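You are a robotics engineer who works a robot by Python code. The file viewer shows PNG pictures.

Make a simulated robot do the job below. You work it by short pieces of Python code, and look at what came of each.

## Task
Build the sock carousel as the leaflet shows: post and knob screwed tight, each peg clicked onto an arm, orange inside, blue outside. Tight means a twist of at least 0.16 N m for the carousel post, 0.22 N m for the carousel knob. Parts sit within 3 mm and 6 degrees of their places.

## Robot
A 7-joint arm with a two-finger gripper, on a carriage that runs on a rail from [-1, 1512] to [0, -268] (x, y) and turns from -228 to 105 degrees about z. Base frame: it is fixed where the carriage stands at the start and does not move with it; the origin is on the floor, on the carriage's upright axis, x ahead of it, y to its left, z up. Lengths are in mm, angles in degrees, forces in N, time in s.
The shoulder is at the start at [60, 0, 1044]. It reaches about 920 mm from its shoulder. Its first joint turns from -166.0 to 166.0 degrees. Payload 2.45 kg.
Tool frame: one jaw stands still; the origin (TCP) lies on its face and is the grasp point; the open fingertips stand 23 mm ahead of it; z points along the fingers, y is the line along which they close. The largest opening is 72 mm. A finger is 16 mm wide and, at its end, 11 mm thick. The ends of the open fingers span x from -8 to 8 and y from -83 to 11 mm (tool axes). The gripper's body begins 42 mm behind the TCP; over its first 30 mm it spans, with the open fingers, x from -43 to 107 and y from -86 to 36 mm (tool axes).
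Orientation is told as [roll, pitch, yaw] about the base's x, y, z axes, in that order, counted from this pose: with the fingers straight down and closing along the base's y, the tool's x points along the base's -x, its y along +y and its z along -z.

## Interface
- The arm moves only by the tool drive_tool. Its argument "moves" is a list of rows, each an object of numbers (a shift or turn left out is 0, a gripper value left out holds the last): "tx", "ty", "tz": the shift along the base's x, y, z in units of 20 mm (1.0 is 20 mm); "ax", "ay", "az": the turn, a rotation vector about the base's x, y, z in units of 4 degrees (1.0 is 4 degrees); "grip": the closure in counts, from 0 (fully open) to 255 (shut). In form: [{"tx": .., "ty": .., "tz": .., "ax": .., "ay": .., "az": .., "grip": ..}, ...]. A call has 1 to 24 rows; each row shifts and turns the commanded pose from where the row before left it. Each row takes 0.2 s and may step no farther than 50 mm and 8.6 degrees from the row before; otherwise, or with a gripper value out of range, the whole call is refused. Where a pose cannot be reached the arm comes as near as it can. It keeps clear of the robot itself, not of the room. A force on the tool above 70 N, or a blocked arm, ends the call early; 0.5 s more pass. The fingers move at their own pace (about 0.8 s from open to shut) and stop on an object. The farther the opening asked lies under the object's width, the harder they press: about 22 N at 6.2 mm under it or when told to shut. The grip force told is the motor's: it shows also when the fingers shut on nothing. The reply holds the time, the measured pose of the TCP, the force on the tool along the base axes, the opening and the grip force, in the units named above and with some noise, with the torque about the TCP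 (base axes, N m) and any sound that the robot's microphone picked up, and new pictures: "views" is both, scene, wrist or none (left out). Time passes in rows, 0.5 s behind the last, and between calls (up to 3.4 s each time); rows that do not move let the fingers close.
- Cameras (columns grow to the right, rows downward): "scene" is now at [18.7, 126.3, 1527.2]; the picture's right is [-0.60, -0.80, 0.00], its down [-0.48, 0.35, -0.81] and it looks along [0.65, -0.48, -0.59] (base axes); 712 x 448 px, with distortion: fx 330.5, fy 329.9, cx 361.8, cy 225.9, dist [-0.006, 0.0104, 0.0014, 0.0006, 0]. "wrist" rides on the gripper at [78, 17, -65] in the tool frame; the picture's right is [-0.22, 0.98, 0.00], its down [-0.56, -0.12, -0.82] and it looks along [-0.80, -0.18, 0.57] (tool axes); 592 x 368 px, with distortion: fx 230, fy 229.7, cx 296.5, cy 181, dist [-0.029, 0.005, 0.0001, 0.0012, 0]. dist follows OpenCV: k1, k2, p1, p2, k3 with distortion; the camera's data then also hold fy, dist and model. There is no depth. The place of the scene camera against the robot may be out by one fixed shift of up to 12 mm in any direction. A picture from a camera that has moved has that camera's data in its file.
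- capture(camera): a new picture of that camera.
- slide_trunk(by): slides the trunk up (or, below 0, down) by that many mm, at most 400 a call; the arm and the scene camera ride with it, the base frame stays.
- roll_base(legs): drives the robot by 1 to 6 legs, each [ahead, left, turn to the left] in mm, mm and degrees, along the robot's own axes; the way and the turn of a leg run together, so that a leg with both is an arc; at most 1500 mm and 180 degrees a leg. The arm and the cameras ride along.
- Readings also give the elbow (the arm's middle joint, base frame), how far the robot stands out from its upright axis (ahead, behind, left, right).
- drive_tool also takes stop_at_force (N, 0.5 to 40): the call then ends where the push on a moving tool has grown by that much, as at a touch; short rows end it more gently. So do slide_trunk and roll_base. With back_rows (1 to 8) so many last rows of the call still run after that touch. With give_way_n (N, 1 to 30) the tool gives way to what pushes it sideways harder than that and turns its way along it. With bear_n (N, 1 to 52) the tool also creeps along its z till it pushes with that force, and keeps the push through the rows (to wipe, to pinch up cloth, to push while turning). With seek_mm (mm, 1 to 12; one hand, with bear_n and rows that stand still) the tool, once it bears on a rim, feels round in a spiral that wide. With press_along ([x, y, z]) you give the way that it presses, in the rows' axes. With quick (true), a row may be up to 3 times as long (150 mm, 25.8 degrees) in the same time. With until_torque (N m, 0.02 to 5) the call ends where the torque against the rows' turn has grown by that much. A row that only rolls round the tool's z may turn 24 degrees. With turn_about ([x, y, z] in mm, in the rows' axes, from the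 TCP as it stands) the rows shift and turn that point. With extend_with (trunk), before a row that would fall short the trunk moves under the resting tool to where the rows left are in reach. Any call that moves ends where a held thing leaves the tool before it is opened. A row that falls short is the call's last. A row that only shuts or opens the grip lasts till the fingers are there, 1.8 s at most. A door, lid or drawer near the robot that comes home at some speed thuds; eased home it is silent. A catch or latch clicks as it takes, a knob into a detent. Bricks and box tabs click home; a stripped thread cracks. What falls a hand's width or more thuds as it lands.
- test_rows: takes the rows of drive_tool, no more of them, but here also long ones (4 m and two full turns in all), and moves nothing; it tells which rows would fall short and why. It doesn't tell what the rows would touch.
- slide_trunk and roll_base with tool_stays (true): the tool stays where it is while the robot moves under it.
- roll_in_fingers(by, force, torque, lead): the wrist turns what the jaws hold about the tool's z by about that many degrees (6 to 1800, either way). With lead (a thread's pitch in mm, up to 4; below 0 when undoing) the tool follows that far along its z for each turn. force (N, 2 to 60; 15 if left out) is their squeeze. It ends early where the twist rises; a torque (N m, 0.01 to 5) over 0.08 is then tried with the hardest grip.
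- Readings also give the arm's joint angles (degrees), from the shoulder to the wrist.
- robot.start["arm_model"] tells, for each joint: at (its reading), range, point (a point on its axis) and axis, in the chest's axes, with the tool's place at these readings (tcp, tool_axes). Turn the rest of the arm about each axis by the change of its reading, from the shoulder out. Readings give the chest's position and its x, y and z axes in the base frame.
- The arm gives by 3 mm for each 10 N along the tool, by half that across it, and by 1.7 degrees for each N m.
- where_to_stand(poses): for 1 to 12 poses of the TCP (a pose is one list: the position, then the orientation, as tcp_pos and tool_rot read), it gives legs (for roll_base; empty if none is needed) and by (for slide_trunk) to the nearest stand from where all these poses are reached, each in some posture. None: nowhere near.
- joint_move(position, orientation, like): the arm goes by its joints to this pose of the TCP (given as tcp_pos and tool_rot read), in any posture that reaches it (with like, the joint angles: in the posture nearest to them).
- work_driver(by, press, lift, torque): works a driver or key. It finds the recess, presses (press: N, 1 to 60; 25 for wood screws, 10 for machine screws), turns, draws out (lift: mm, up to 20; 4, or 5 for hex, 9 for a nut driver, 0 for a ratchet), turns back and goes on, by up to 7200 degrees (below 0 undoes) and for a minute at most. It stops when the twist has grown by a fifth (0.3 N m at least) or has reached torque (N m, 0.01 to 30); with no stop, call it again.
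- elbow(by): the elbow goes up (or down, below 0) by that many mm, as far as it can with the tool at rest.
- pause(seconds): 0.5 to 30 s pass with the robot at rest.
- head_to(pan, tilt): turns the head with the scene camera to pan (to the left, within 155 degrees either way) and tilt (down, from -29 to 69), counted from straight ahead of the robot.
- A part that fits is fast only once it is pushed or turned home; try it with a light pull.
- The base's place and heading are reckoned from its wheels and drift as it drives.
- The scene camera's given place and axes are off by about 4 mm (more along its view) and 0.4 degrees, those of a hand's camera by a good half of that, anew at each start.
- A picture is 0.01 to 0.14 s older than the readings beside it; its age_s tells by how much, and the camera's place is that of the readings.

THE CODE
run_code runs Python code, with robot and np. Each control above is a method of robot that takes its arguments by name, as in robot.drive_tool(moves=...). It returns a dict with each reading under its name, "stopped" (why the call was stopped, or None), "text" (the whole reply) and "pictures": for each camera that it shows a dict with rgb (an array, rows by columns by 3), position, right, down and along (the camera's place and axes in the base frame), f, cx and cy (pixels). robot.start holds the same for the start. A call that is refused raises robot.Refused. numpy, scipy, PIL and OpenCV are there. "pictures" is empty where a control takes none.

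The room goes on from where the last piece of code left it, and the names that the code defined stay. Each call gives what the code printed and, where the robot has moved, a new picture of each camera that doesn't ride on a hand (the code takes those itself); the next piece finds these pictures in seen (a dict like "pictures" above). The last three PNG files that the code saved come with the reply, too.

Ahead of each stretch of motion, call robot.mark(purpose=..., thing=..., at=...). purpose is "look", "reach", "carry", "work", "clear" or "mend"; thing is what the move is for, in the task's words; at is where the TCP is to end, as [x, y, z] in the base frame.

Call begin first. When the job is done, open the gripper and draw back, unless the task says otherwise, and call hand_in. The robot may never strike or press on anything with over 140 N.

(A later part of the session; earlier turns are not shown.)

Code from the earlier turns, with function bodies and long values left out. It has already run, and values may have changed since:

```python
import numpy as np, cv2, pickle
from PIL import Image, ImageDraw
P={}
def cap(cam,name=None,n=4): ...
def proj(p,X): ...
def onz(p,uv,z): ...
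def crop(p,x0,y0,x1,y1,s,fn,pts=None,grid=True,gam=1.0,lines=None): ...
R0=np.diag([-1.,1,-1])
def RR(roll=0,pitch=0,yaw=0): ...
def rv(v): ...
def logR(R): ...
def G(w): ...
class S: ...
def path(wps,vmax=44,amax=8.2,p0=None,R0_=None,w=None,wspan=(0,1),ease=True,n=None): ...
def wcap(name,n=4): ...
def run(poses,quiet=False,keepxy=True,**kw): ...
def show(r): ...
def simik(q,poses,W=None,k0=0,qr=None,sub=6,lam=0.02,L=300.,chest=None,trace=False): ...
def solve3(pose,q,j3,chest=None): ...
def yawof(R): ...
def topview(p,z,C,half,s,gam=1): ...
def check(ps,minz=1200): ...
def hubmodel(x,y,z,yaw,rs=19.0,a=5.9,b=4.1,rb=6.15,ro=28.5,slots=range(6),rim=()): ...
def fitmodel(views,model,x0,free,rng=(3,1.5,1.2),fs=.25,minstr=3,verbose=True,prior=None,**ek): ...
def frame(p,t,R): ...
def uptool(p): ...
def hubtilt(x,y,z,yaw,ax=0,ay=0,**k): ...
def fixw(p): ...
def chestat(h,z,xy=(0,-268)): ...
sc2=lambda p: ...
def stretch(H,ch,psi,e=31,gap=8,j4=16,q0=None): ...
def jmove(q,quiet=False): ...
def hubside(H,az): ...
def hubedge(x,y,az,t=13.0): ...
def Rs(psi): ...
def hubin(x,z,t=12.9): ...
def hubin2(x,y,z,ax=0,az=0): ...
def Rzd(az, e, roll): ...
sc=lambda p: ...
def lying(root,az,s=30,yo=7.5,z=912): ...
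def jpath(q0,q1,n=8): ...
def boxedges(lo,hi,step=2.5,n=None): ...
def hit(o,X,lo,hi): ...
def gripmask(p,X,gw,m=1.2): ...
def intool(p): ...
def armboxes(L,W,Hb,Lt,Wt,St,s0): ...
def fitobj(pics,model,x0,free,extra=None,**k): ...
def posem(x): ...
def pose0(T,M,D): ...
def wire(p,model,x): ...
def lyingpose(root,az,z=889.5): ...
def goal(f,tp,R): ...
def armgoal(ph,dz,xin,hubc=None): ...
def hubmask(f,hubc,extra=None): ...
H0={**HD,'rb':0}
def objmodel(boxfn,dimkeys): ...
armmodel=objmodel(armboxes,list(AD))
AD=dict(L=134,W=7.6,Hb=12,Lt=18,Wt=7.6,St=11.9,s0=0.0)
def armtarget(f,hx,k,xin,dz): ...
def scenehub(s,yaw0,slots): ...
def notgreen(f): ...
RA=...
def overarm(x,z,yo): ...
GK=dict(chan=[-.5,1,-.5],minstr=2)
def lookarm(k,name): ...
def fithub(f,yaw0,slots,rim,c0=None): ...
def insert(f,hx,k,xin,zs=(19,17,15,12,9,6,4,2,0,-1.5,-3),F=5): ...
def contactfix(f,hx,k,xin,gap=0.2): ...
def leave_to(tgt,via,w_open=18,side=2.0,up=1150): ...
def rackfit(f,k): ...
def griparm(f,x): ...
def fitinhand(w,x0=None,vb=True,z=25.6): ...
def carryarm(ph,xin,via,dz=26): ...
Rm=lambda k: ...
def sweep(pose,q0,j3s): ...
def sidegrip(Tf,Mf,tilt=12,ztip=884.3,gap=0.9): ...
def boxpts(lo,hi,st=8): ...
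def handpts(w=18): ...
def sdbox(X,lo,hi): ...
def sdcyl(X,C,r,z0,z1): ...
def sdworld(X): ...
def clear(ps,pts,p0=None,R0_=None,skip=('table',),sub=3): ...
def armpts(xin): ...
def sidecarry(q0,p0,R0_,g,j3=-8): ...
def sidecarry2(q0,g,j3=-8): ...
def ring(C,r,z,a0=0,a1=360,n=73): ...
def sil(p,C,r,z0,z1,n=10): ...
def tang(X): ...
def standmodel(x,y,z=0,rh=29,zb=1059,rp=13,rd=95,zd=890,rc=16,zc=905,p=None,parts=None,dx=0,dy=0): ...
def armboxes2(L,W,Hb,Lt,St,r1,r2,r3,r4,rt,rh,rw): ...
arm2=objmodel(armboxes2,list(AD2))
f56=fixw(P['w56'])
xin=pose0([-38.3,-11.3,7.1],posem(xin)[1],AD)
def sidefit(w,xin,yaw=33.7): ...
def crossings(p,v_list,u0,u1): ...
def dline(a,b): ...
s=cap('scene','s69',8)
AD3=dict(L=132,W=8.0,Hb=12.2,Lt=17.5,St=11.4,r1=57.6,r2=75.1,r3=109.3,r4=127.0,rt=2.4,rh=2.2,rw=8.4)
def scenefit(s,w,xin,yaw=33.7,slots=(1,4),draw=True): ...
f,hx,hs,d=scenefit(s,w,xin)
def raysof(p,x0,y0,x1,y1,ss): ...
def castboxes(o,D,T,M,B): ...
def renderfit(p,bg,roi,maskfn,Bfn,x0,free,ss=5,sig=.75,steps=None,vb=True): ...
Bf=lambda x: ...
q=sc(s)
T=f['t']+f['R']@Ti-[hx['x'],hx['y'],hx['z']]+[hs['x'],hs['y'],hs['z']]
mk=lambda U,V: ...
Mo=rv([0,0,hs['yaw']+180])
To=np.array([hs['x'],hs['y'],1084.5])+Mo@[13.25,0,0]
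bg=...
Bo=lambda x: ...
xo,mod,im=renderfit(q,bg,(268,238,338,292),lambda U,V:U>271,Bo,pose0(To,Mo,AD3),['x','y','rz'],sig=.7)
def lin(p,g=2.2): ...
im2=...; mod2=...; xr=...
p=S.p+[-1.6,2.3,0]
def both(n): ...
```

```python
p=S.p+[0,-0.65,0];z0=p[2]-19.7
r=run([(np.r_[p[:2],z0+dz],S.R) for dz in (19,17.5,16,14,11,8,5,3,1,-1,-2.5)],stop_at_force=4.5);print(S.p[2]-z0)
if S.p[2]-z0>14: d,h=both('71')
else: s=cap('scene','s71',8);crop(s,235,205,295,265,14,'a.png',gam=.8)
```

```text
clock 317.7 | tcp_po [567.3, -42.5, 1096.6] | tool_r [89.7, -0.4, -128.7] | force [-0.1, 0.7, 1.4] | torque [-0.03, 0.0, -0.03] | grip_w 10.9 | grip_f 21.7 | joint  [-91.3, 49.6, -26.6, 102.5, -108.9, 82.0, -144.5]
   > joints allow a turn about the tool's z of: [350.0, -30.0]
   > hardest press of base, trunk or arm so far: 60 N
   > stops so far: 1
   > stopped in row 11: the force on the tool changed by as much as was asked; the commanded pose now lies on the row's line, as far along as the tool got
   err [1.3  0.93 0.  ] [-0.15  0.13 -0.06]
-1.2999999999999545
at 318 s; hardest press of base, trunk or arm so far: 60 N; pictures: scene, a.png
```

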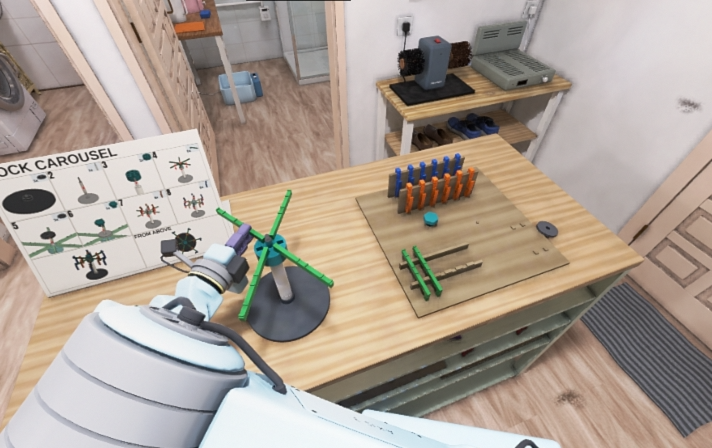

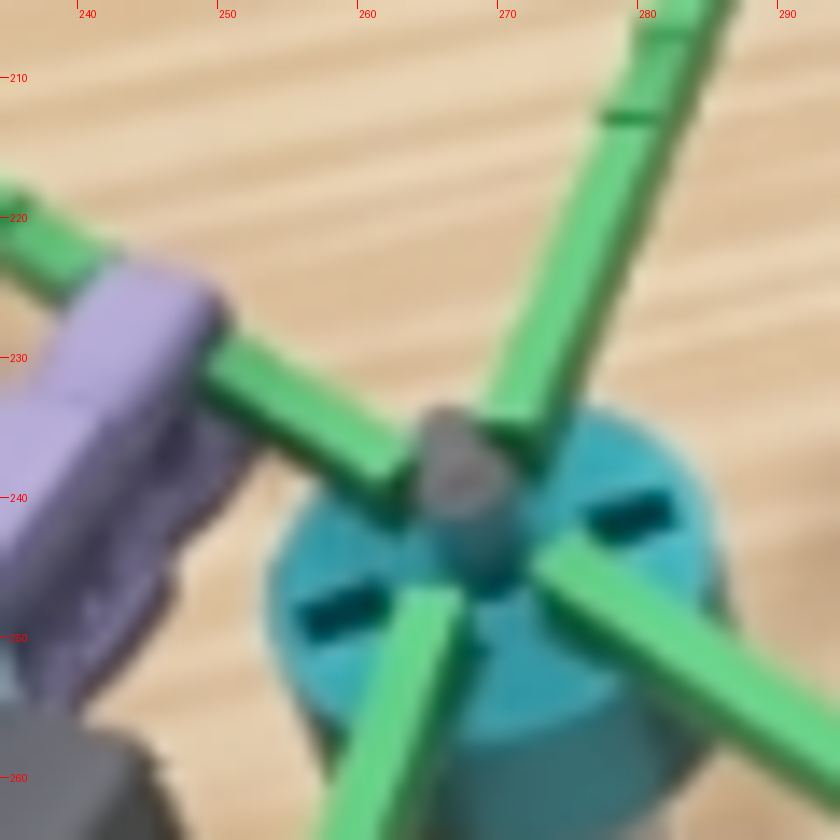

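```python
for uv in ([368,86.5],[395,79.5]): print('rail foot',onz(f56,uv,888.0).round(1))
for z in (910.6,913,915):
    print(z,[onz(f56,uv,z).round(1) for uv in ([368,101],[368,105.5],[368,115.5],[415,93],[415,103])])
crop(P['w56'],320,60,440,190,8,'a.png',gam=.6)
crop(P['w61'],150,100,260,230,8,'b.png',gam=.6)
```

```text
rail foot [ 465.3 -392.9  888. ]
rail foot [ 463.8 -375.7  888. ]
910.6 [array([ 459.2, -397.1,  910.6]), array([ 462.5, -397. ,  910.6]), array([ 470.3, -396.8,  910.6]), array([ 459.4, -370.6,  910.6]), array([ 466.7, -369.3,  910.6])]
913 [array([ 457.3, -397.5,  913. ]), array([ 460.6, -397.5,  913. ]), array([ 468.2, -397.3,  913. ]), array([ 457.5, -371.6,  913. ]), array([ 464.7, -370.3,  913. ])]
915 [array([ 455.7, -397.9,  915. ]), array([ 458.9, -397.9,  915. ]), array([ 466.4, -397.7,  915. ]), array([ 456. , -372.5,  915. ]), array([ 463. , -371.2,  915. ])]
at 318 s; hardest press of base, trunk or arm so far: 60 N; pictures: a.png, b.png
```

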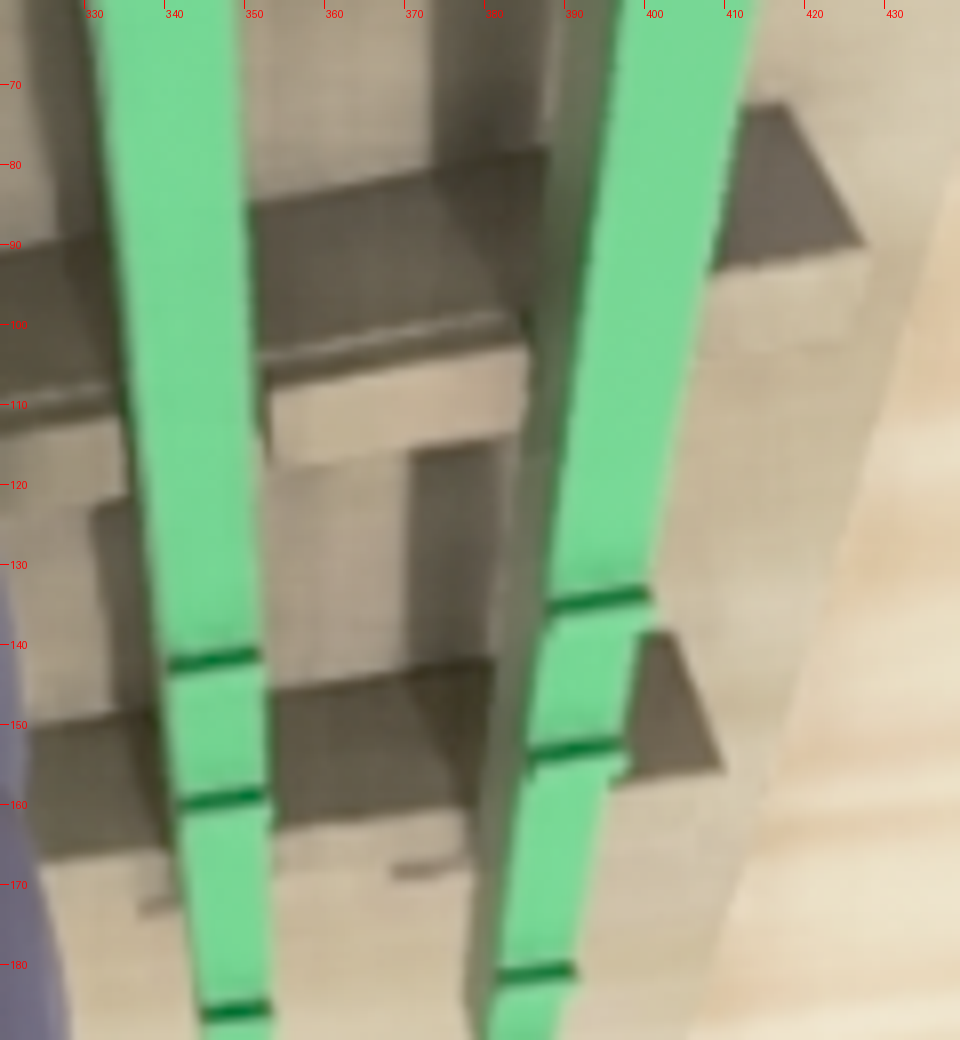

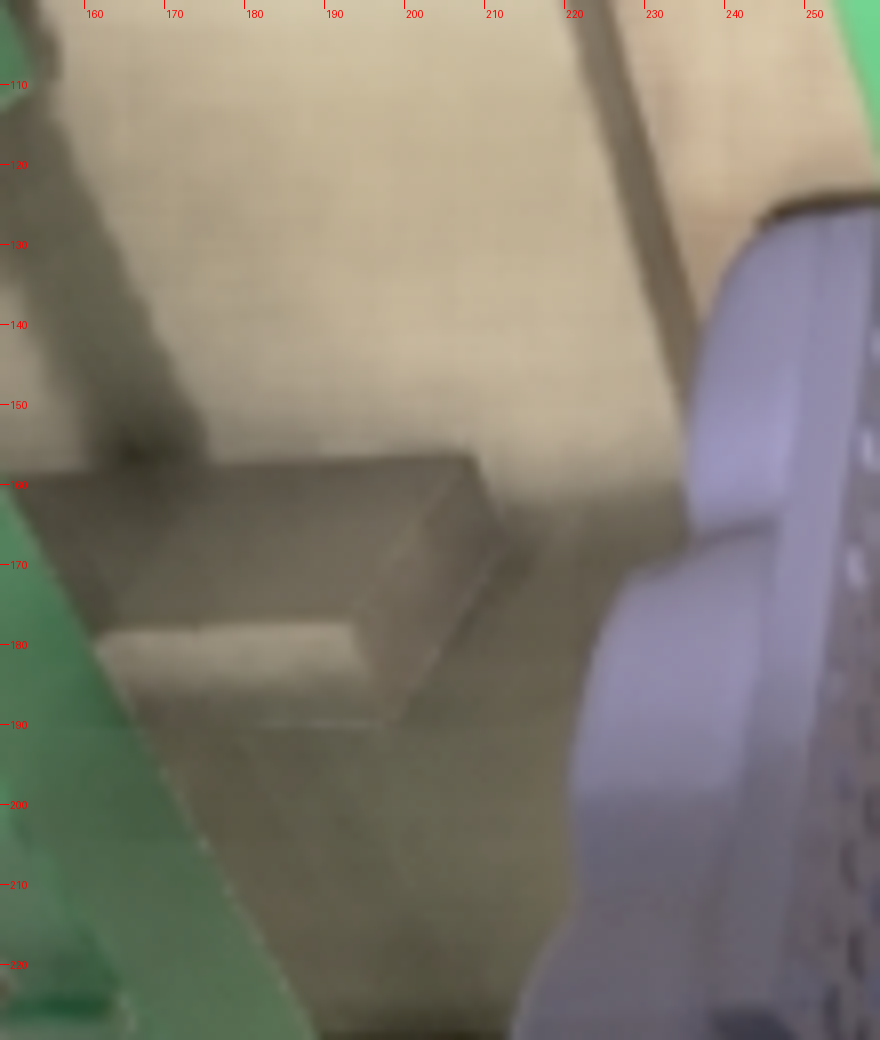

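```python
ARMS=[33.3,153.3,213.3,333.3]
RA[1].update(x=420.3,y=-412.3);RA[0].update(x=420.5,y=-383.2)
def overarm(x,z,yo,s_=27):
    T_,M=posem(x);az=np.degrees(np.arctan2(M[1,0],M[0,0]));p=T_+M@[s_,yo,0];p[2]=z;return (p,RR(0,0,az))
tgt=overarm(RA[1],960,4.8)
p0,Rb=S.p.copy(),S.R.copy();bk=np.array([np.cos(np.radians(128)),np.sin(np.radians(128)),0])
ps0=[(p0,Rb,21),(p0+[0,0,3]+bk*6,Rb),(p0+[0,0,5]+bk*22,Rb)]
up=path([(p0+bk*26+[0,0,60],Rb)],p0=ps0[-1][0],R0_=Rb);qa=simik(S.last['joint angles'],ps0+up,sub=3)[-1,:7]
qb=solve3((tgt[0]+[0,0,40],tgt[1]),[22,39,40,122,-57,39,14],20);jp=jpath(qa,qb,8)
pos=[p0+bk*26+[0,0,100],(535,-70,1240),(525,-140,1240),(508,-210,1220),(490,-280,1180),(472,-340,1125),(456,-388,1062),tgt[0]+[0,0,40]]
ps=path([(p0+bk*26+[0,0,45],Rb)]+[(np.array(p,float),R) for (_,R),p in zip(jp,pos)]+[tgt],p0=ps0[-1][0],R0_=Rb,w=18,wspan=(.5,.6))
print(check(ps0+ps));clear(ps0[2:]+ps,handpts(21),*ps0[1][:2]);clear(ps,handpts(21),*ps0[2][:2])
o=simik(S.last['joint angles'],ps0+ps,sub=3);print(o[::3].round(0))
```

```text
rows 34 end q [-34.  35. -27. 125.  26.  32. -57.] | margins [ 70.  68. 112.  22.  55.  67.  15.] | min|j6| 32.0 | elbow z 1340.0 | err 0.0
True
clear {'hub': (19.1, 0), 'spindle': (42.1, 0), 'post': (34.5, 0), 'arm33': (4.2, 0), 'arm153': (20.9, 0), 'arm333': (41.7, 0)}
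clear {'hub': (21.9, 0), 'spindle': (44.9, 0), 'post': (39.4, 0), 'arm33': (15.7, 0), 'arm153': (25.8, 0)}
[[ -91.   50.  -27.  102. -109.   82. -145.  220.   -8. 1340.    0.]
 [ -94.   47.  -27.  102. -107.   84. -150.  201.  -10. 1355.    0.]
 [ -92.   40.  -25.   91.  -94.   89. -157.  198.  -45. 1391.    0.]
 [ -88.   34.  -25.   86.  -83.   96. -154.  196.  -82. 1420.    0.]
 [ -82.   29.  -25.   88.  -73.   97. -141.  200. -121. 1441.    0.]
 [ -76.   25.  -26.   92.  -63.   94. -125.  199. -158. 1458.    0.]
 [ -70.   21.  -28.   99.  -52.   87. -107.  199. -190. 1469.    0.]
 [ -63.   20.  -31.  105.  -40.   76.  -91.  203. -214. 1473.    0.]
 [ -56.   21.  -33.  112.  -26.   64.  -76.  217. -231. 1470.    0.]
 [ -49.   24.  -35.  117.  -10.   53.  -66.  243. -248. 1460.    0.]
 [ -42.   28.  -34.  121.    8.   44.  -58.  269. -266. 1447.    0.]
 [ -34.   35.  -27.  125.   26.   32.  -57.  314. -288. 1415.    0.]]
at 318 s; hardest press of base, trunk or arm so far: 60 N; pictures: none, as the robot has not moved
```

```python
for zz in (1190,1230,1260):
    up=path([(p0+bk*26+[0,0,45],Rb),(np.r_[(p0+bk*30)[:2],zz],Rb)],p0=ps0[-1][0],R0_=Rb);qa=simik(S.last['joint angles'],ps0+up,sub=3)[-1,:7]
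    for zt in (1000,1060):
        qb=solve3((np.r_[tgt[0][:2],zt],tgt[1]),[22,39,40,122,-57,39,14],42);jp=jpath(qa,qb,12)
        print(zz,zt,qa.round(0),qb.round(0));clear(jp,handpts(21),*up[-1][:2],skip=())
print(np.array([p[0] for p in jp]).round(0))
```

```text
1190 1000 [ -96.   41.  -29.  100. -107.   85. -158.] [ 20.  34.  42. 123. -50.  42.  10.]
clear {'hub': (-13.9, 1), 'spindle': (-3.4, 5), 'post': (-12.7, 2), 'arm33': (-3.9, 2), 'arm153': (-3.9, 2), 'arm213': (-3.6, 1), 'arm333': (-4.0, 1)}
1190 1060 [ -96.   41.  -29.  100. -107.   85. -158.] [ 20.  26.  42. 121. -38.  50.  -4.]
clear {'hub': (-14.0, 2), 'spindle': (-5.2, 2), 'post': (-12.3, 2), 'arm33': (-4.0, 2), 'arm153': (-3.9, 1), 'arm213': (-3.7, 2), 'arm333': (-3.4, 3)}
1230 1000 [ -97.   37.  -31.   98. -106.   85. -164.] [ 20.  34.  42. 123. -50.  42.  10.]
clear {'hub': (-13.8, 3), 'spindle': (-4.5, 4), 'post': (-9.6, 2), 'arm33': (-3.8, 2), 'arm153': (-3.7, 2), 'arm213': (-3.9, 3), 'arm333': (-4.0, 3)}
1230 1060 [ -97.   37.  -31.   98. -106.   85. -164.] [ 20.  26.  42. 121. -38.  50.  -4.]
clear {'hub': (-14.0, 2), 'spindle': (-4.5, 1), 'post': (3.1, 2), 'arm33': (-2.9, 2), 'arm153': (-3.9, 2), 'arm213': (-3.8, 2), 'arm333': (-3.9, 2)}
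1260 1000 [ -98.   35.  -32.   96. -106.   86. -168.] [ 20.  34.  42. 123. -50.  42.  10.]
clear {'hub': (-13.7, 2), 'spindle': (-4.6, 4), 'post': (5.9, 3), 'arm33': (-3.4, 2), 'arm153': (-2.4, 2), 'arm213': (-1.3, 3), 'arm333': (-4.0, 3)}
1260 1060 [ -98.   35.  -32.   96. -106.   86. -168.] [ 20.  26.  42. 121. -38.  50.  -4.]
clear {'hub': (-5.2, 3), 'spindle': (-5.7, 2), 'post': (22.6, 2), 'arm33': (0.4, 2), 'arm153': (4.1, 2), 'arm213': (3.7, 3), 'arm333': (-3.7, 2)}
[[ 568.  -76. 1219.]
 [ 577. -129. 1182.]
 [ 578. -179. 1149.]
 [ 571. -223. 1120.]
 [ 559. -262. 1097.]
 [ 544. -294. 1078.]
 [ 527. -322. 1065.]
 [ 510. -345. 1056.]
 [ 493. -364. 1052.]
 [ 477. -380. 1051.]
 [ 462. -394. 1054.]
 [ 447. -407. 1060.]]
at 318 s; hardest press of base, trunk or arm so far: 60 N; pictures: none, as the robot has not moved
```

```python
o=simik(S.last['joint angles'],ps0+ps,sub=3);allp=ps0+ps
for k in (22,24,26,28):
    qa=o[k,:7];qb=solve3((np.r_[tgt[0][:2],985],tgt[1]),[22,39,40,122,-57,39,14],42);jp=jpath(qa,qb,12)
    print(k,allp[k][0].round(0),qa.round(0),qb.round(0));clear(jp,handpts(21),*allp[k][:2],skip=());print(np.array([p[0] for p in jp])[1::2].round(0).tolist())
```

```text
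22 [ 481. -310. 1155.] [-61.  20. -32. 107. -35.  72. -85.] [ 19.  36.  42. 124. -54.  41.  14.]
clear {}
[[482.0, -338.0, 1112.0], [477.0, -363.0, 1071.0], [469.0, -383.0, 1034.0], [460.0, -396.0, 1006.0], [452.0, -403.0, 989.0], [447.0, -407.0, 985.0]]
24 [ 472. -340. 1125.] [-56.  21. -33. 112. -26.  64. -76.] [ 19.  36.  42. 124. -54.  41.  14.]
clear {}
[[469.0, -362.0, 1086.0], [463.0, -380.0, 1050.0], [456.0, -393.0, 1020.0], [450.0, -401.0, 997.0], [447.0, -405.0, 985.0], [447.0, -407.0, 985.0]]
26 [ 463. -369. 1092.] [-51.  23. -35. 115. -15.  57. -69.] [ 19.  36.  42. 124. -54.  41.  14.]
clear {}
[[456.0, -384.0, 1057.0], [449.0, -396.0, 1027.0], [443.0, -403.0, 1003.0], [440.0, -406.0, 987.0], [442.0, -407.0, 980.0], [447.0, -407.0, 985.0]]
28 [ 455. -390. 1058.] [-46.  26. -35. 119.  -4.  49. -63.] [ 19.  36.  42. 124. -54.  41.  14.]
clear {}
[[445.0, -398.0, 1029.0], [436.0, -404.0, 1004.0], [432.0, -407.0, 986.0], [432.0, -407.0, 976.0], [437.0, -407.0, 975.0], [447.0, -407.0, 985.0]]
at 318 s; hardest press of base, trunk or arm so far: 60 N; pictures: none, as the robot has not moved
```

```python
robot.mark(purpose='clear',thing='carousel arm',at=[float(v) for v in ps0[-1][0]])
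r=run(ps0[:1],quiet=True);print(r['grip_width'],r['force'])
robot.mark(purpose='reach',thing='carousel arm',at=[float(v) for v in tgt[0]-[0,0,35]])
r=run(allp[1:23],quiet=True);print(r['joint angles'],r['stopped'],r['elbow'])
if not r['stopped']:
    qb=solve3((np.r_[tgt[0][:2],965],tgt[1]),[22,39,40,122,-57,39,14],42);jp=jpath(r['joint angles'],qb,12);print(min(p[0][2] for p in jp))
    if clear(jp,handpts(21),skip=())>30: r=jmove(qb)
    w=wcap('w72');f=fixw(w);x=rackfit(f,1);crop(w,200,0,420,220,5,'a.png',lines=wire(f,armmodel,x),gam=.8);print(S.w,r['grip_width'])
    s=cap('scene','s72',8);print(scenehub(s,33.3,[1,4])['yaw'])
```

```text
20.9 [0.4, 0.0, 0.5]
[-59.7, 19.5, -29.8, 107.9, -36.2, 72.5, -84.8] None [204.9, -224.3, 1477.8]
964.9995510686904
clear {}
clock 327.6 | tcp_po [447.3, -407.9, 964.6] | tool_r [0.1, 0.1, -0.1] | force [-1.2, -0.8, -0.7] | torque [-0.03, -0.02, -0.02] | grip_w 17.3 | grip_f 0.1 | joint  [18.1, 38.4, 40.0, 124.6, -56.5, 38.5, 18.2]
   > hardest press of base, trunk or arm so far: 60 N
   > stops so far: 1
   err [ 0.  -0.4 -0.4] [ 0.1  0.1 -0.1] [255.4, -479.5, 1401.7] [-1.3, -265.4, 1103.5]
{'x': 422.39, 'y': -411.12, 'rz': -1.84} med 0.21 n 62
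18.0 17.3
{'x': 534.78, 'y': -89.33, 'yaw': 33.92} med 0.08 n 46
33.915380128163235
at 328 s; hardest press of base, trunk or arm so far: 60 N; pictures: scene, a.png
```

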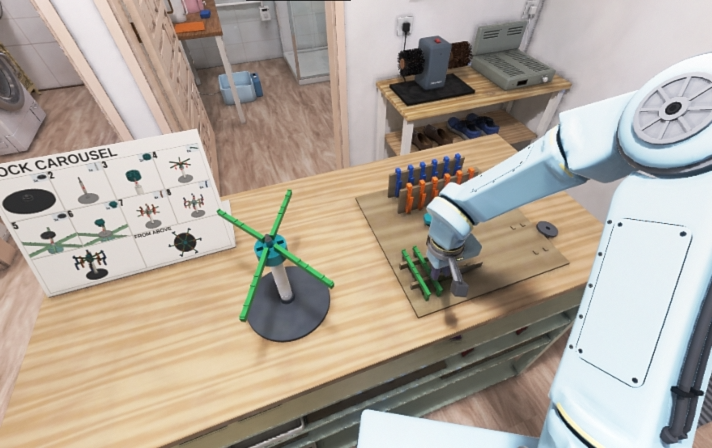

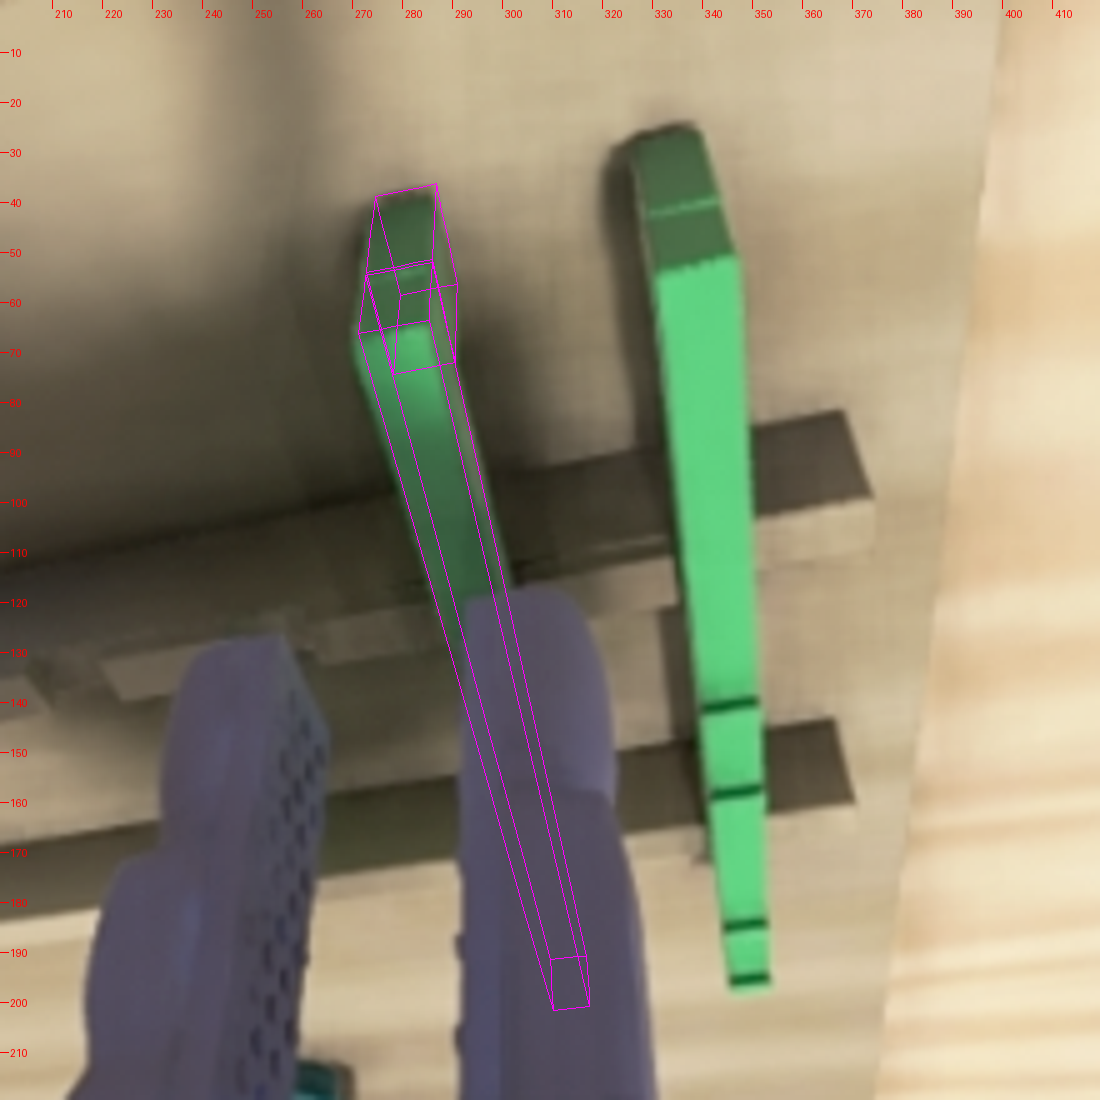

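```python
x0n=dict(RA[0]);[x0n.pop(k,None) for k in AD];x0n.update(AD3);x0n['z']=910.6
xn,e=fitobj([f],arm2,x0n,['x','y','rz'],rng=(4,2,1.2),**GK)
x1n=dict(xn);x1n.update(y=xn['y']-29.1,rz=xn['rz']-.25)
x1n,e=fitobj([f],arm2,x1n,['x','y'],rng=(2,1.2),**GK)
def griparm(f,x,z=925):
    tp,R=goal(f,*overarm(x,z,4.9))
    r=run([(np.r_[tp[:2],950],R),(np.r_[tp[:2],940],R),(np.r_[tp[:2],931],R),(tp,R)],stop_at_force=8,quiet=True)
    if r['stopped']: show(r);return False
    r=run([(S.p,S.R,0)]);return 6<r['grip_width']<9
if griparm(f,x1n):
    w=wcap('w73');f2=fixw(w)
    xg,e=fitobj([f2],arm2,x1n,['x','y'],rng=(3,2,1.2),**GK);Tg,Mg=posem(xg);print(f2['R'].T@(Tg-f2['t']),logR(f2['R'].T@Mg@R0.T))
    crop(w,200,0,420,220,5,'a.png',lines=wire(f2,arm2,xg),gam=.8)
```

```text
{'x': 422.93, 'y': -382.1, 'rz': 0.01} med 0.11 n 228
{'x': 422.74, 'y': -411.51} med 0.16 n 63
clock 330.2 | tcp_po [449.2, -405.2, 923.8] | tool_r [0.2, 0.1, 0.0] | force [0.4, -0.2, 0.6] | torque [0.01, 0.0, -0.02] | grip_w 7.8 | grip_f 22.3 | joint  [13.1, 42.5, 33.8, 125.0, -61.1, 32.4, 25.5]
   > mean force: [-0.26, 0.01, -0.08]
   > joints allow a turn about the tool's z of: [330.0, -200.0]
   > hardest press of base, trunk or arm so far: 60 N
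   > stops so far: 1
   err [ 0.57 -0.1  -1.47] [0.32 0.2  0.06]
{'x': 422.67, 'y': -411.6} med 0.1 n 10
[26.51 -5.52 13.28] [ 0.17 -0.06  0.13]
at 330 s; hardest press of base, trunk or arm so far: 60 N; pictures: scene, a.png
```

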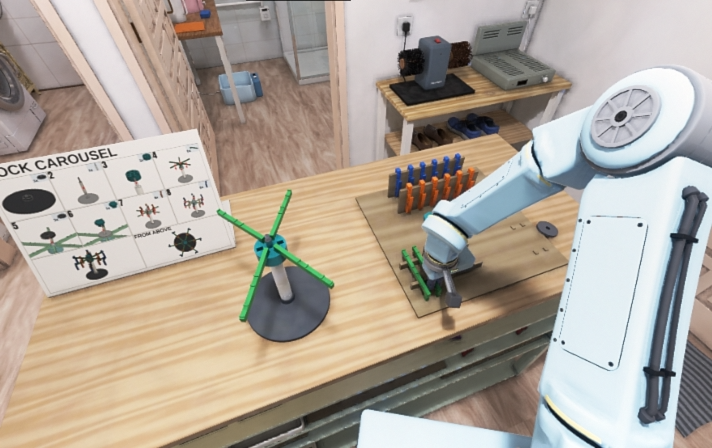

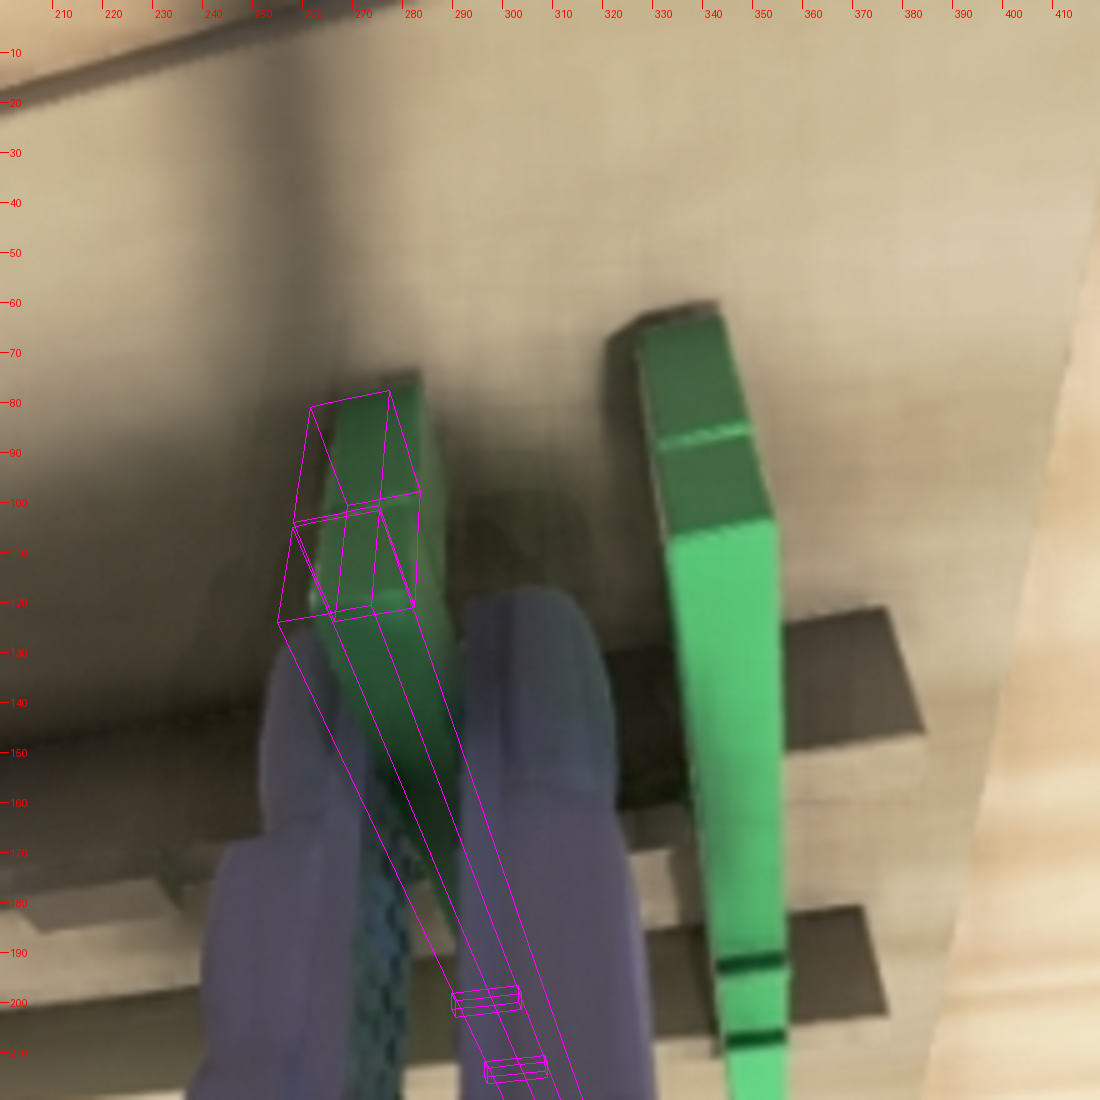

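```python
def inhand_rack(w,xn=None,z=None):
    f2=fixw(w)
    if xn is not None:
        xm,e=fitobj([f2],arm2,xn,['x','y','rz'],rng=(5,3,1.5),verbose=False,**GK)
        xm,e=fitobj([f2],arm2,xm,['x','y','z','rz'],rng=(1.5,1.2,1),**GK);z=f2['t'][2]-xm['z']
    fi=intool(w);x0=pose0([26.5,-3.1,z],R0,AD3)
    xi,e=fitobj([fi],arm2,x0,['x','y'],rng=(4,3,2),verbose=False,extra=lambda p,uv,Y:Y[:,0]<30,**GK)
    xi,e=fitobj([fi],arm2,xi,['x','y','rx','ry','rz'],rng=(1.5,1.2,1),prior={'rx':(0.2,.4),'rz':(0.2,.3),'ry':(0,.4)},extra=lambda p,uv,Y:Y[:,0]<30,**GK);print('z in hand',z)
    crop(w,220,50,380,220,6,'a.png',lines=wire(fi,arm2,xi)+(wire(f2,arm2,xm) if xn is not None else []),gam=.7);return xi
xin=inhand_rack(w,xn)
xchk=pose0([27.5,-3.13,26.1],posem(fitinhand(P['w52'],z=26.1,vb=False))[1],AD3)
fi=intool(P['w52']);xchk,e=fitobj([fi],arm2,xchk,['x','y','z'],rng=(1.5,1.2,1),extra=lambda p,uv,Y:Y[:,0]<30,**GK)
f51=fixw(P['w51']);xm=dict(xn);xm.update(y=-412);xm,e=fitobj([f51],arm2,xm,['x','y','rz'],rng=(5,3,1.5),verbose=False,**GK);xm,e=fitobj([f51],arm2,xm,['x','y','z','rz'],rng=(1.5,1.2,1),**GK);print('third arm by neighbour',f51['t'][2]-xm['z'])
```

```text
{'x': 422.58, 'y': -381.7, 'z': 910.15, 'rz': -0.05} med 0.05 n 202
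{'x': 26.45, 'y': -2.75, 'rx': 0.14, 'ry': -0.37, 'rz': 0.75} med 0.08 n 43
z in hand 13.718369398602363
{'x': 27.62, 'y': -3.06, 'z': 26.68} med 0.1 n 44
{'x': 422.38, 'y': -411.82, 'z': 909.95, 'rz': -0.06} med 0.07 n 205
third arm by neighbour 24.972819262635653
at 330 s; hardest press of base, trunk or arm so far: 60 N; pictures: a.png
```

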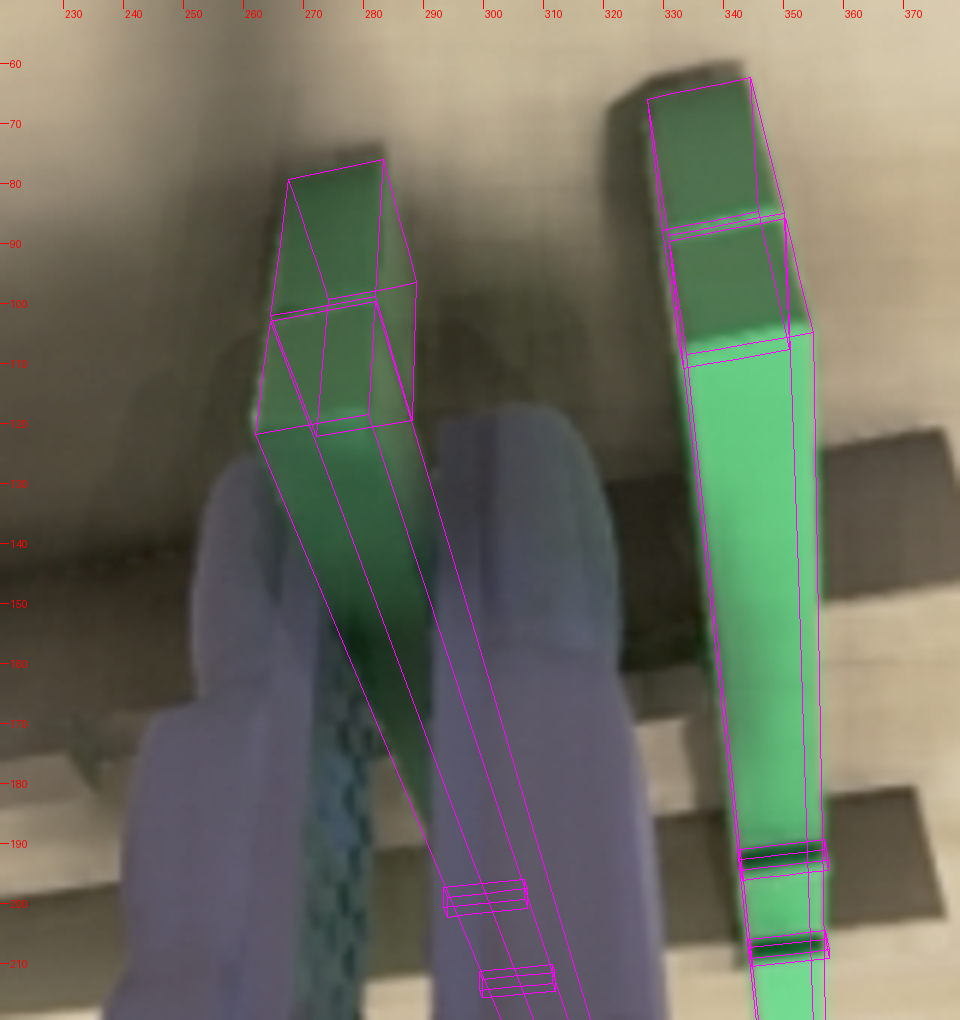

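```python
xin=inhand_rack(w,None,15.0)
def carryarm(ph,xin,via,dz=24):
    g=armgoal(ph,dz,xin,hubc=np.array([535.8,-88.5]));Rm=lambda k:rv([0,0,((ph+180)%360-180-yawof(S.R))*k])@S.R
    wps=[(S.p+[0,0,45],S.R)]+[(np.array(p,float),Rm(k)) for p,k in via]+[(g[0]+[0,0,24],g[1]),g]
    return path(wps,vmax=32),g
ps,g=carryarm(93.9,xin,[((480,-320,1100),.35),((520,-170,1170),.75)])
ok=check(ps);c1=clear(ps,handpts(8));c2=clear(ps,armpts(xin));print(g[0])
def hoverfit(name,k,slots,yaw0,xin):
    w=wcap(name,6);f=fixw(w);rim=60*k+yaw0+np.arange(-110,110,6)
    hx,e=fithub(f,yaw0,slots,rim)
    crop(w,200,0,360,150,7,'a.png',pts=proj(f,hubtilt(**hx,slots=slots,rim=rim)[0]),gam=.8,lines=wire(intool(w),arm2,xin))
    g=armtarget(f,hx,k,xin,18);print('to dz 18',(g[0]-S.p).round(2),logR(g[1]@S.R.T).round(1));return w,f,hx
if ok and c1>3 and c2>3:
    robot.mark(purpose='carry',thing='carousel arm',at=[float(v) for v in g[0]-[0,0,24]])
    r=run(ps)
    if not r['stopped']: w,f,hx=hoverfit('w74',1,[1,4],33.9,xin);s=cap('scene','s74',8);crop(s,215,195,315,285,10,'b.png',gam=.8)
```

```text
{'x': 26.12, 'y': -2.89, 'rx': 0.23, 'ry': -1.61, 'rz': 1.21} med 0.08 n 45
z in hand 15.0
rows 18 end q [-20.  45.  62.  89. -67.  87. -60.] | margins [142.  73.  81.  22.  97.  74. 110.] | min|j6| 35.0 | elbow z 1379.0 | err 0.0
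clear {'hub': (14.2, 17), 'spindle': (20.1, 16), 'post': (43.5, 17), 'arm33': (14.3, 17), 'arm153': (13.7, 17), 'arm213': (33.5, 17), 'arm333': (34.4, 17)}
clear {'hub': (4.5, 17), 'spindle': (2.2, 16), 'post': (30.5, 17), 'arm33': (6.7, 17), 'arm153': (5.5, 17), 'arm213': (18.2, 17), 'arm333': (18.9, 17)}
[ 529.73  -49.2  1122.77]
at 330 s; hardest press of base, trunk or arm so far: 60 N; pictures: a.png
```

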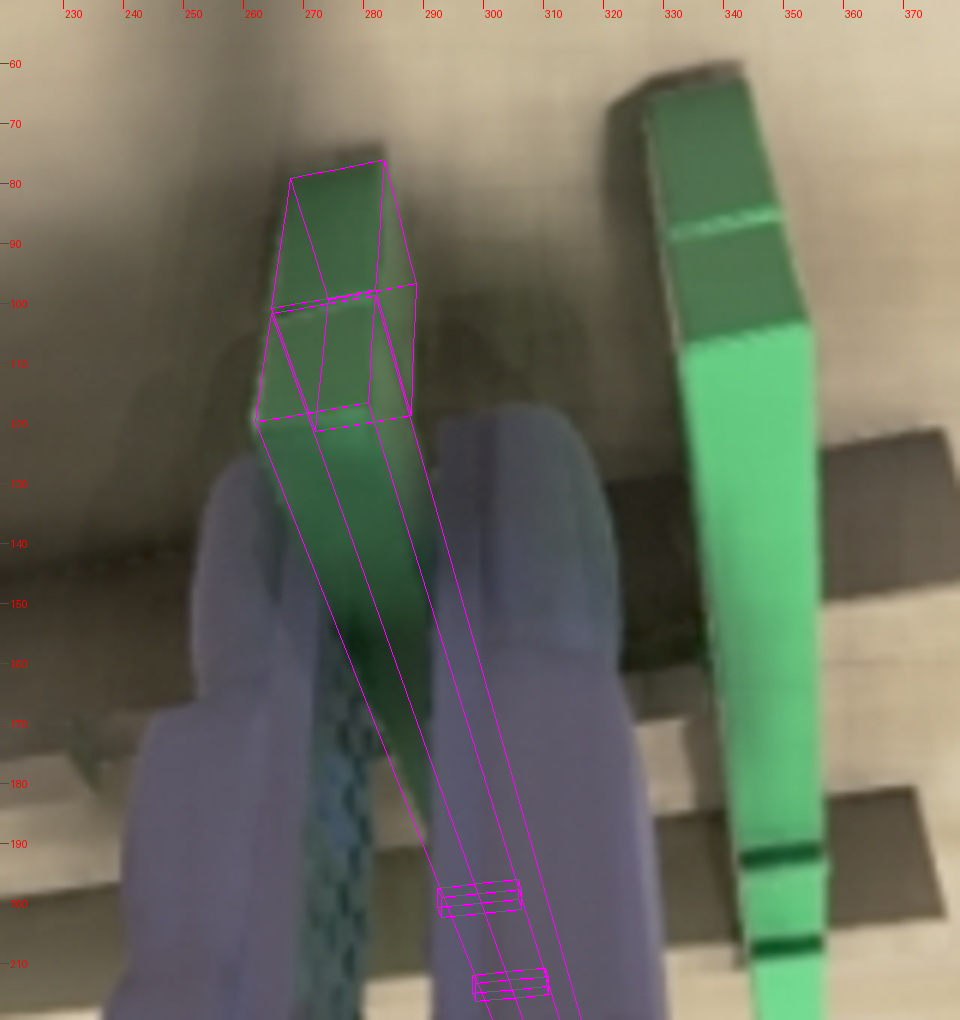

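```python
def nominal(xi,rot=(0.2,-0.3,0.4)):
    Ti,Mi_=posem(xi);c=Ti+Mi_@[5.7,0,-17.5];M=rv(rot)@R0;return pose0(c-M@[5.7,0,-17.5],M,AD3)
xin=nominal(xin);print(posem(xin)[0])
def carryarm(ph,xin,via,dz=24):
    g=armgoal(ph,dz,xin,hubc=np.array([535.8,-88.5]));Rm=lambda k:rv([0,0,((ph+180)%360-180-yawof(S.R))*k])@S.R
    wps=[(S.p+[0,0,45],S.R)]+[(np.array(p,float),Rm(k)) for p,k in via]+[(g[0]+[0,0,38],g[1]),g]
    return path(wps,vmax=32),g
ps,g=carryarm(93.9,xin,[((480,-320,1100),.35),((520,-170,1178),.75)])
ok=check(ps);c1=clear(ps,handpts(8));c2=clear(ps,armpts(xin));print(g[0])
if ok and c1>3 and c2>3:
    robot.mark(purpose='carry',thing='carousel arm',at=[float(v) for v in g[0]-[0,0,24]])
    r=run(ps)
    if not r['stopped']: w,f,hx=hoverfit('w74',1,[1,4],33.9,xin);s=cap('scene','s74',8);crop(s,215,195,315,285,10,'b.png',gam=.8)
```

```text
[25.72 -2.98 14.86]
rows 19 end q [-19.  45.  63.  90. -66.  86. -59.] | margins [142.  73.  81.  22.  98.  73. 110.] | min|j6| 35.0 | elbow z 1379.0 | err 0.0
clear {'hub': (14.4, 18), 'spindle': (24.9, 18), 'post': (43.7, 18), 'arm33': (13.8, 18), 'arm153': (13.9, 18), 'arm213': (33.5, 18), 'arm333': (34.0, 18)}
clear {'hub': (4.5, 18), 'spindle': (6.4, 17), 'post': (30.5, 18), 'arm33': (6.7, 18), 'arm153': (5.5, 18), 'arm213': (18.2, 18), 'arm333': (18.9, 18)}
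[ 530.05  -49.86 1123.24]
clock 334.5 | tcp_po [529.1, -47.9, 1124.4] | tool_r [0.2, 0.2, 94.4] | force [-0.5, 0.5, -1.3] | torque [-0.02, 0.01, -0.03] | grip_w 7.8 | grip_f 22.1 | joint  [-19.2, 44.5, 62.9, 89.9, -65.8, 85.1, -58.8]
   > joints allow a turn about the tool's z of: [360.0, -110.0]
   > hardest press of base, trunk or arm so far: 60 N
   > stops so far: 1
   err [-0.95  1.96  1.16] [0.1  0.01 0.1 ]
{'x': 536.36, 'y': -88.99, 'z': 1085.34, 'yaw': 33.3, 'ax': 0.24, 'ay': -0.58} med 0.04 n 22
to dz 18 [ 1.72 -0.75 -5.7 ] [ 0.  -0.  -0.7]
at 334 s; hardest press of base, trunk or arm so far: 60 N; pictures: scene, a.png, b.png
```

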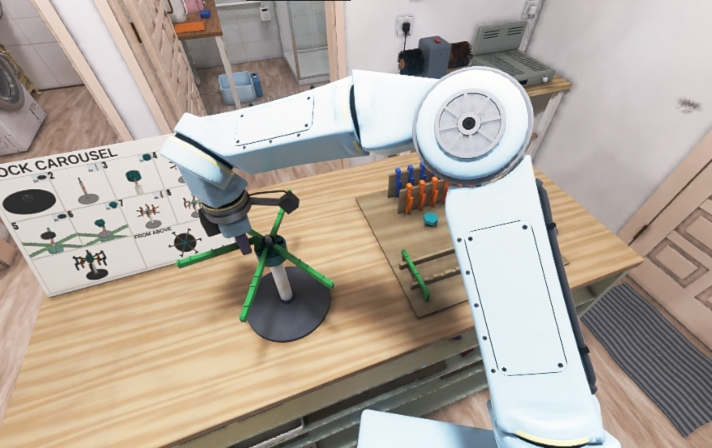

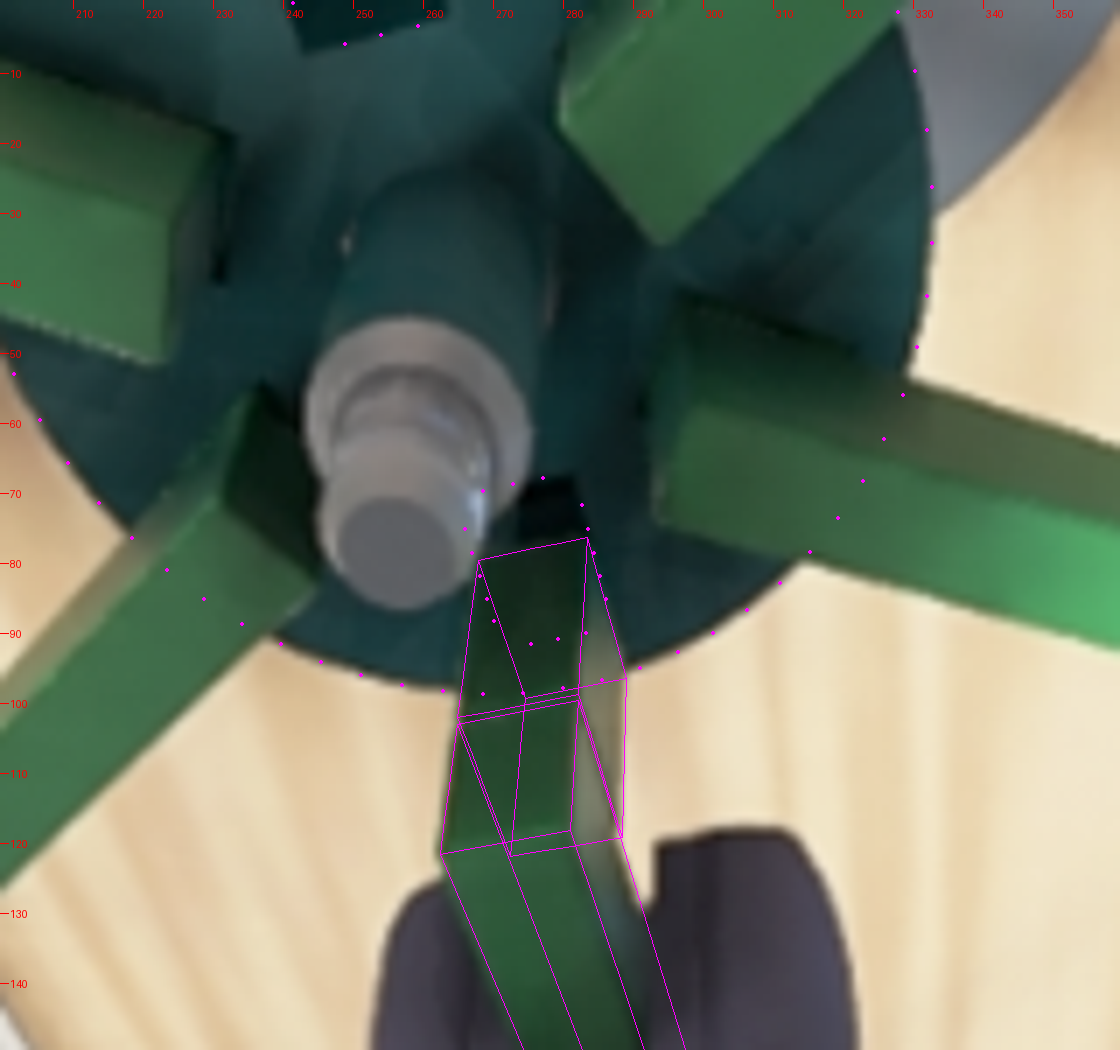

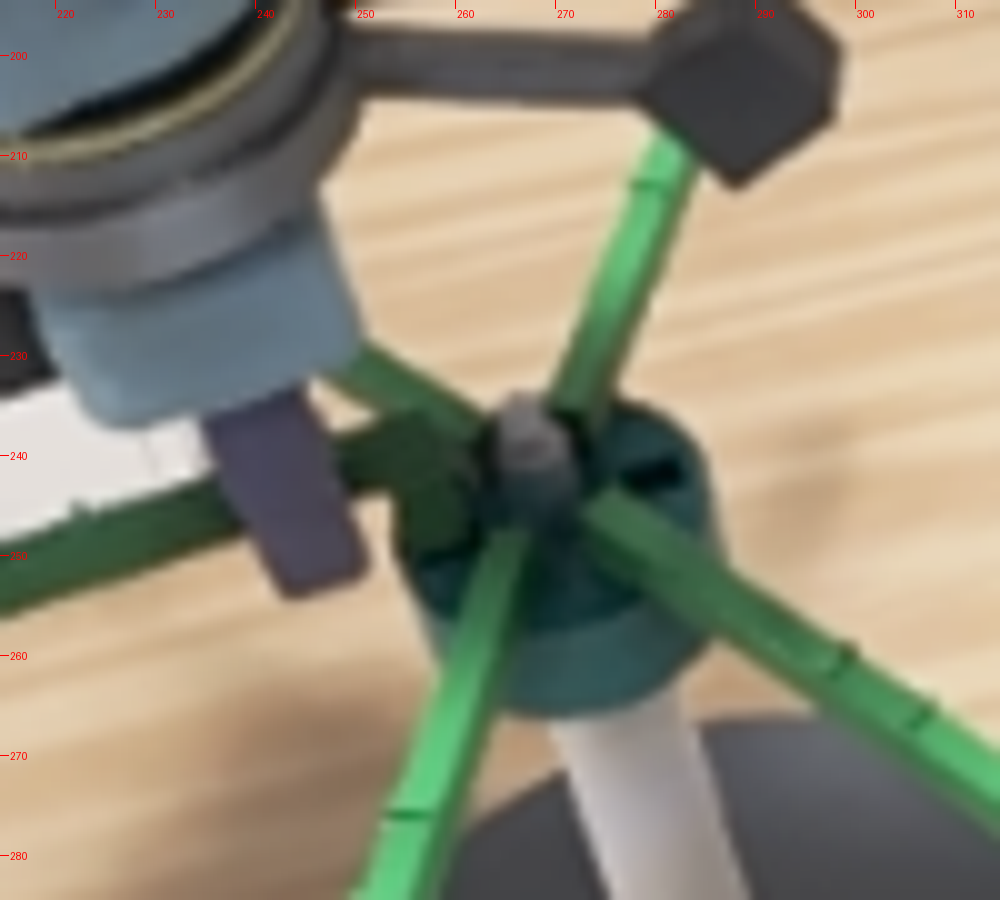

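```python
r=run([armtarget(f,hx,1,xin,21.5),armtarget(f,hx,1,xin,19.5)],stop_at_force=4.5,quiet=True);print(r['stopped'])
def bright(w,g=.5):
    q=dict(w);q['rgb']=(255*(w['rgb']/255.)**g).astype(np.uint8);return q
def hoverfit(name,k,slots,yaw0,xin):
    w=wcap(name,10);f=fixw(w);rim=60*k+yaw0+np.arange(-110,110,4);fb=bright(f,.6)
    c0=np.array([536.3,-88.8]);x0=dict(x=c0[0],y=c0[1],z=1085.4,yaw=yaw0,ax=0,ay=0,**H0)
    Ti,Mi_=posem(xin);T=f['t']+f['R']@Ti;M=f['R']@Mi_;o=np.array(f['position'])
    def mask(c,yaw):
        def m(uv,X):
            ok=hubmask(f,c)(uv,X)
            for a in ARMS:
                Ma=rv([0,0,a-ARMS[0]+yaw]);Ta=np.r_[c,1085.4];ok&=~hit((o-Ta)@Ma,(X-Ta)@Ma,[12,-5.3,-1],[150,5.3,13.5])
            for lo,hi in (([-.5,-4.7,-18.5],[12,4.7,13]),([0,-4.7,-.5],[134,4.7,13])): ok&=~hit((o-T)@M,(X-T)@M,lo,hi)
            return ok
        return m
    vw=lambda h:[(fb,dict(slots=slots,rim=rim),mask(np.array([h['x'],h['y']]),h['yaw']))]
    hx,e=fitmodel(vw(x0),hubtilt,x0,['x','y','yaw'],rng=(5,3,2),verbose=False,prior={'yaw':(yaw0,.7)},minstr=2)
    hx,e=fitmodel(vw(hx),hubtilt,hx,['x','y','z','yaw','ax','ay'],rng=(1.5,1.2,1),prior={'ax':(0,1),'ay':(0,1),'z':(1085.4,1.5),'yaw':(yaw0,.7)},minstr=2)
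    Pn=hubtilt(**hx,slots=slots,rim=rim)[0];uv=proj(f,Pn);ok=vw(hx)[0][2](uv,Pn)
    crop(w,230,30,320,130,11,'a.png',pts=uv[ok],gam=.45,lines=wire(intool(w),arm2,xin))
    g=armtarget(f,hx,k,xin,18);print('to dz 18',(g[0]-S.p).round(2),logR(g[1]@S.R.T).round(1));return w,f,hx
w,f,hx=hoverfit('w75',1,[1,4],33.5,xin)
```

```text
None
{'x': 536.24, 'y': -88.03, 'z': 1085.2, 'yaw': 33.85, 'ax': -0.45, 'ay': -0.03} med 0.04 n 35
to dz 18 [-0.75  0.19 -1.4 ] [-0.1 -0.   0.7]
at 335 s; hardest press of base, trunk or arm so far: 60 N; pictures: scene, a.png
```

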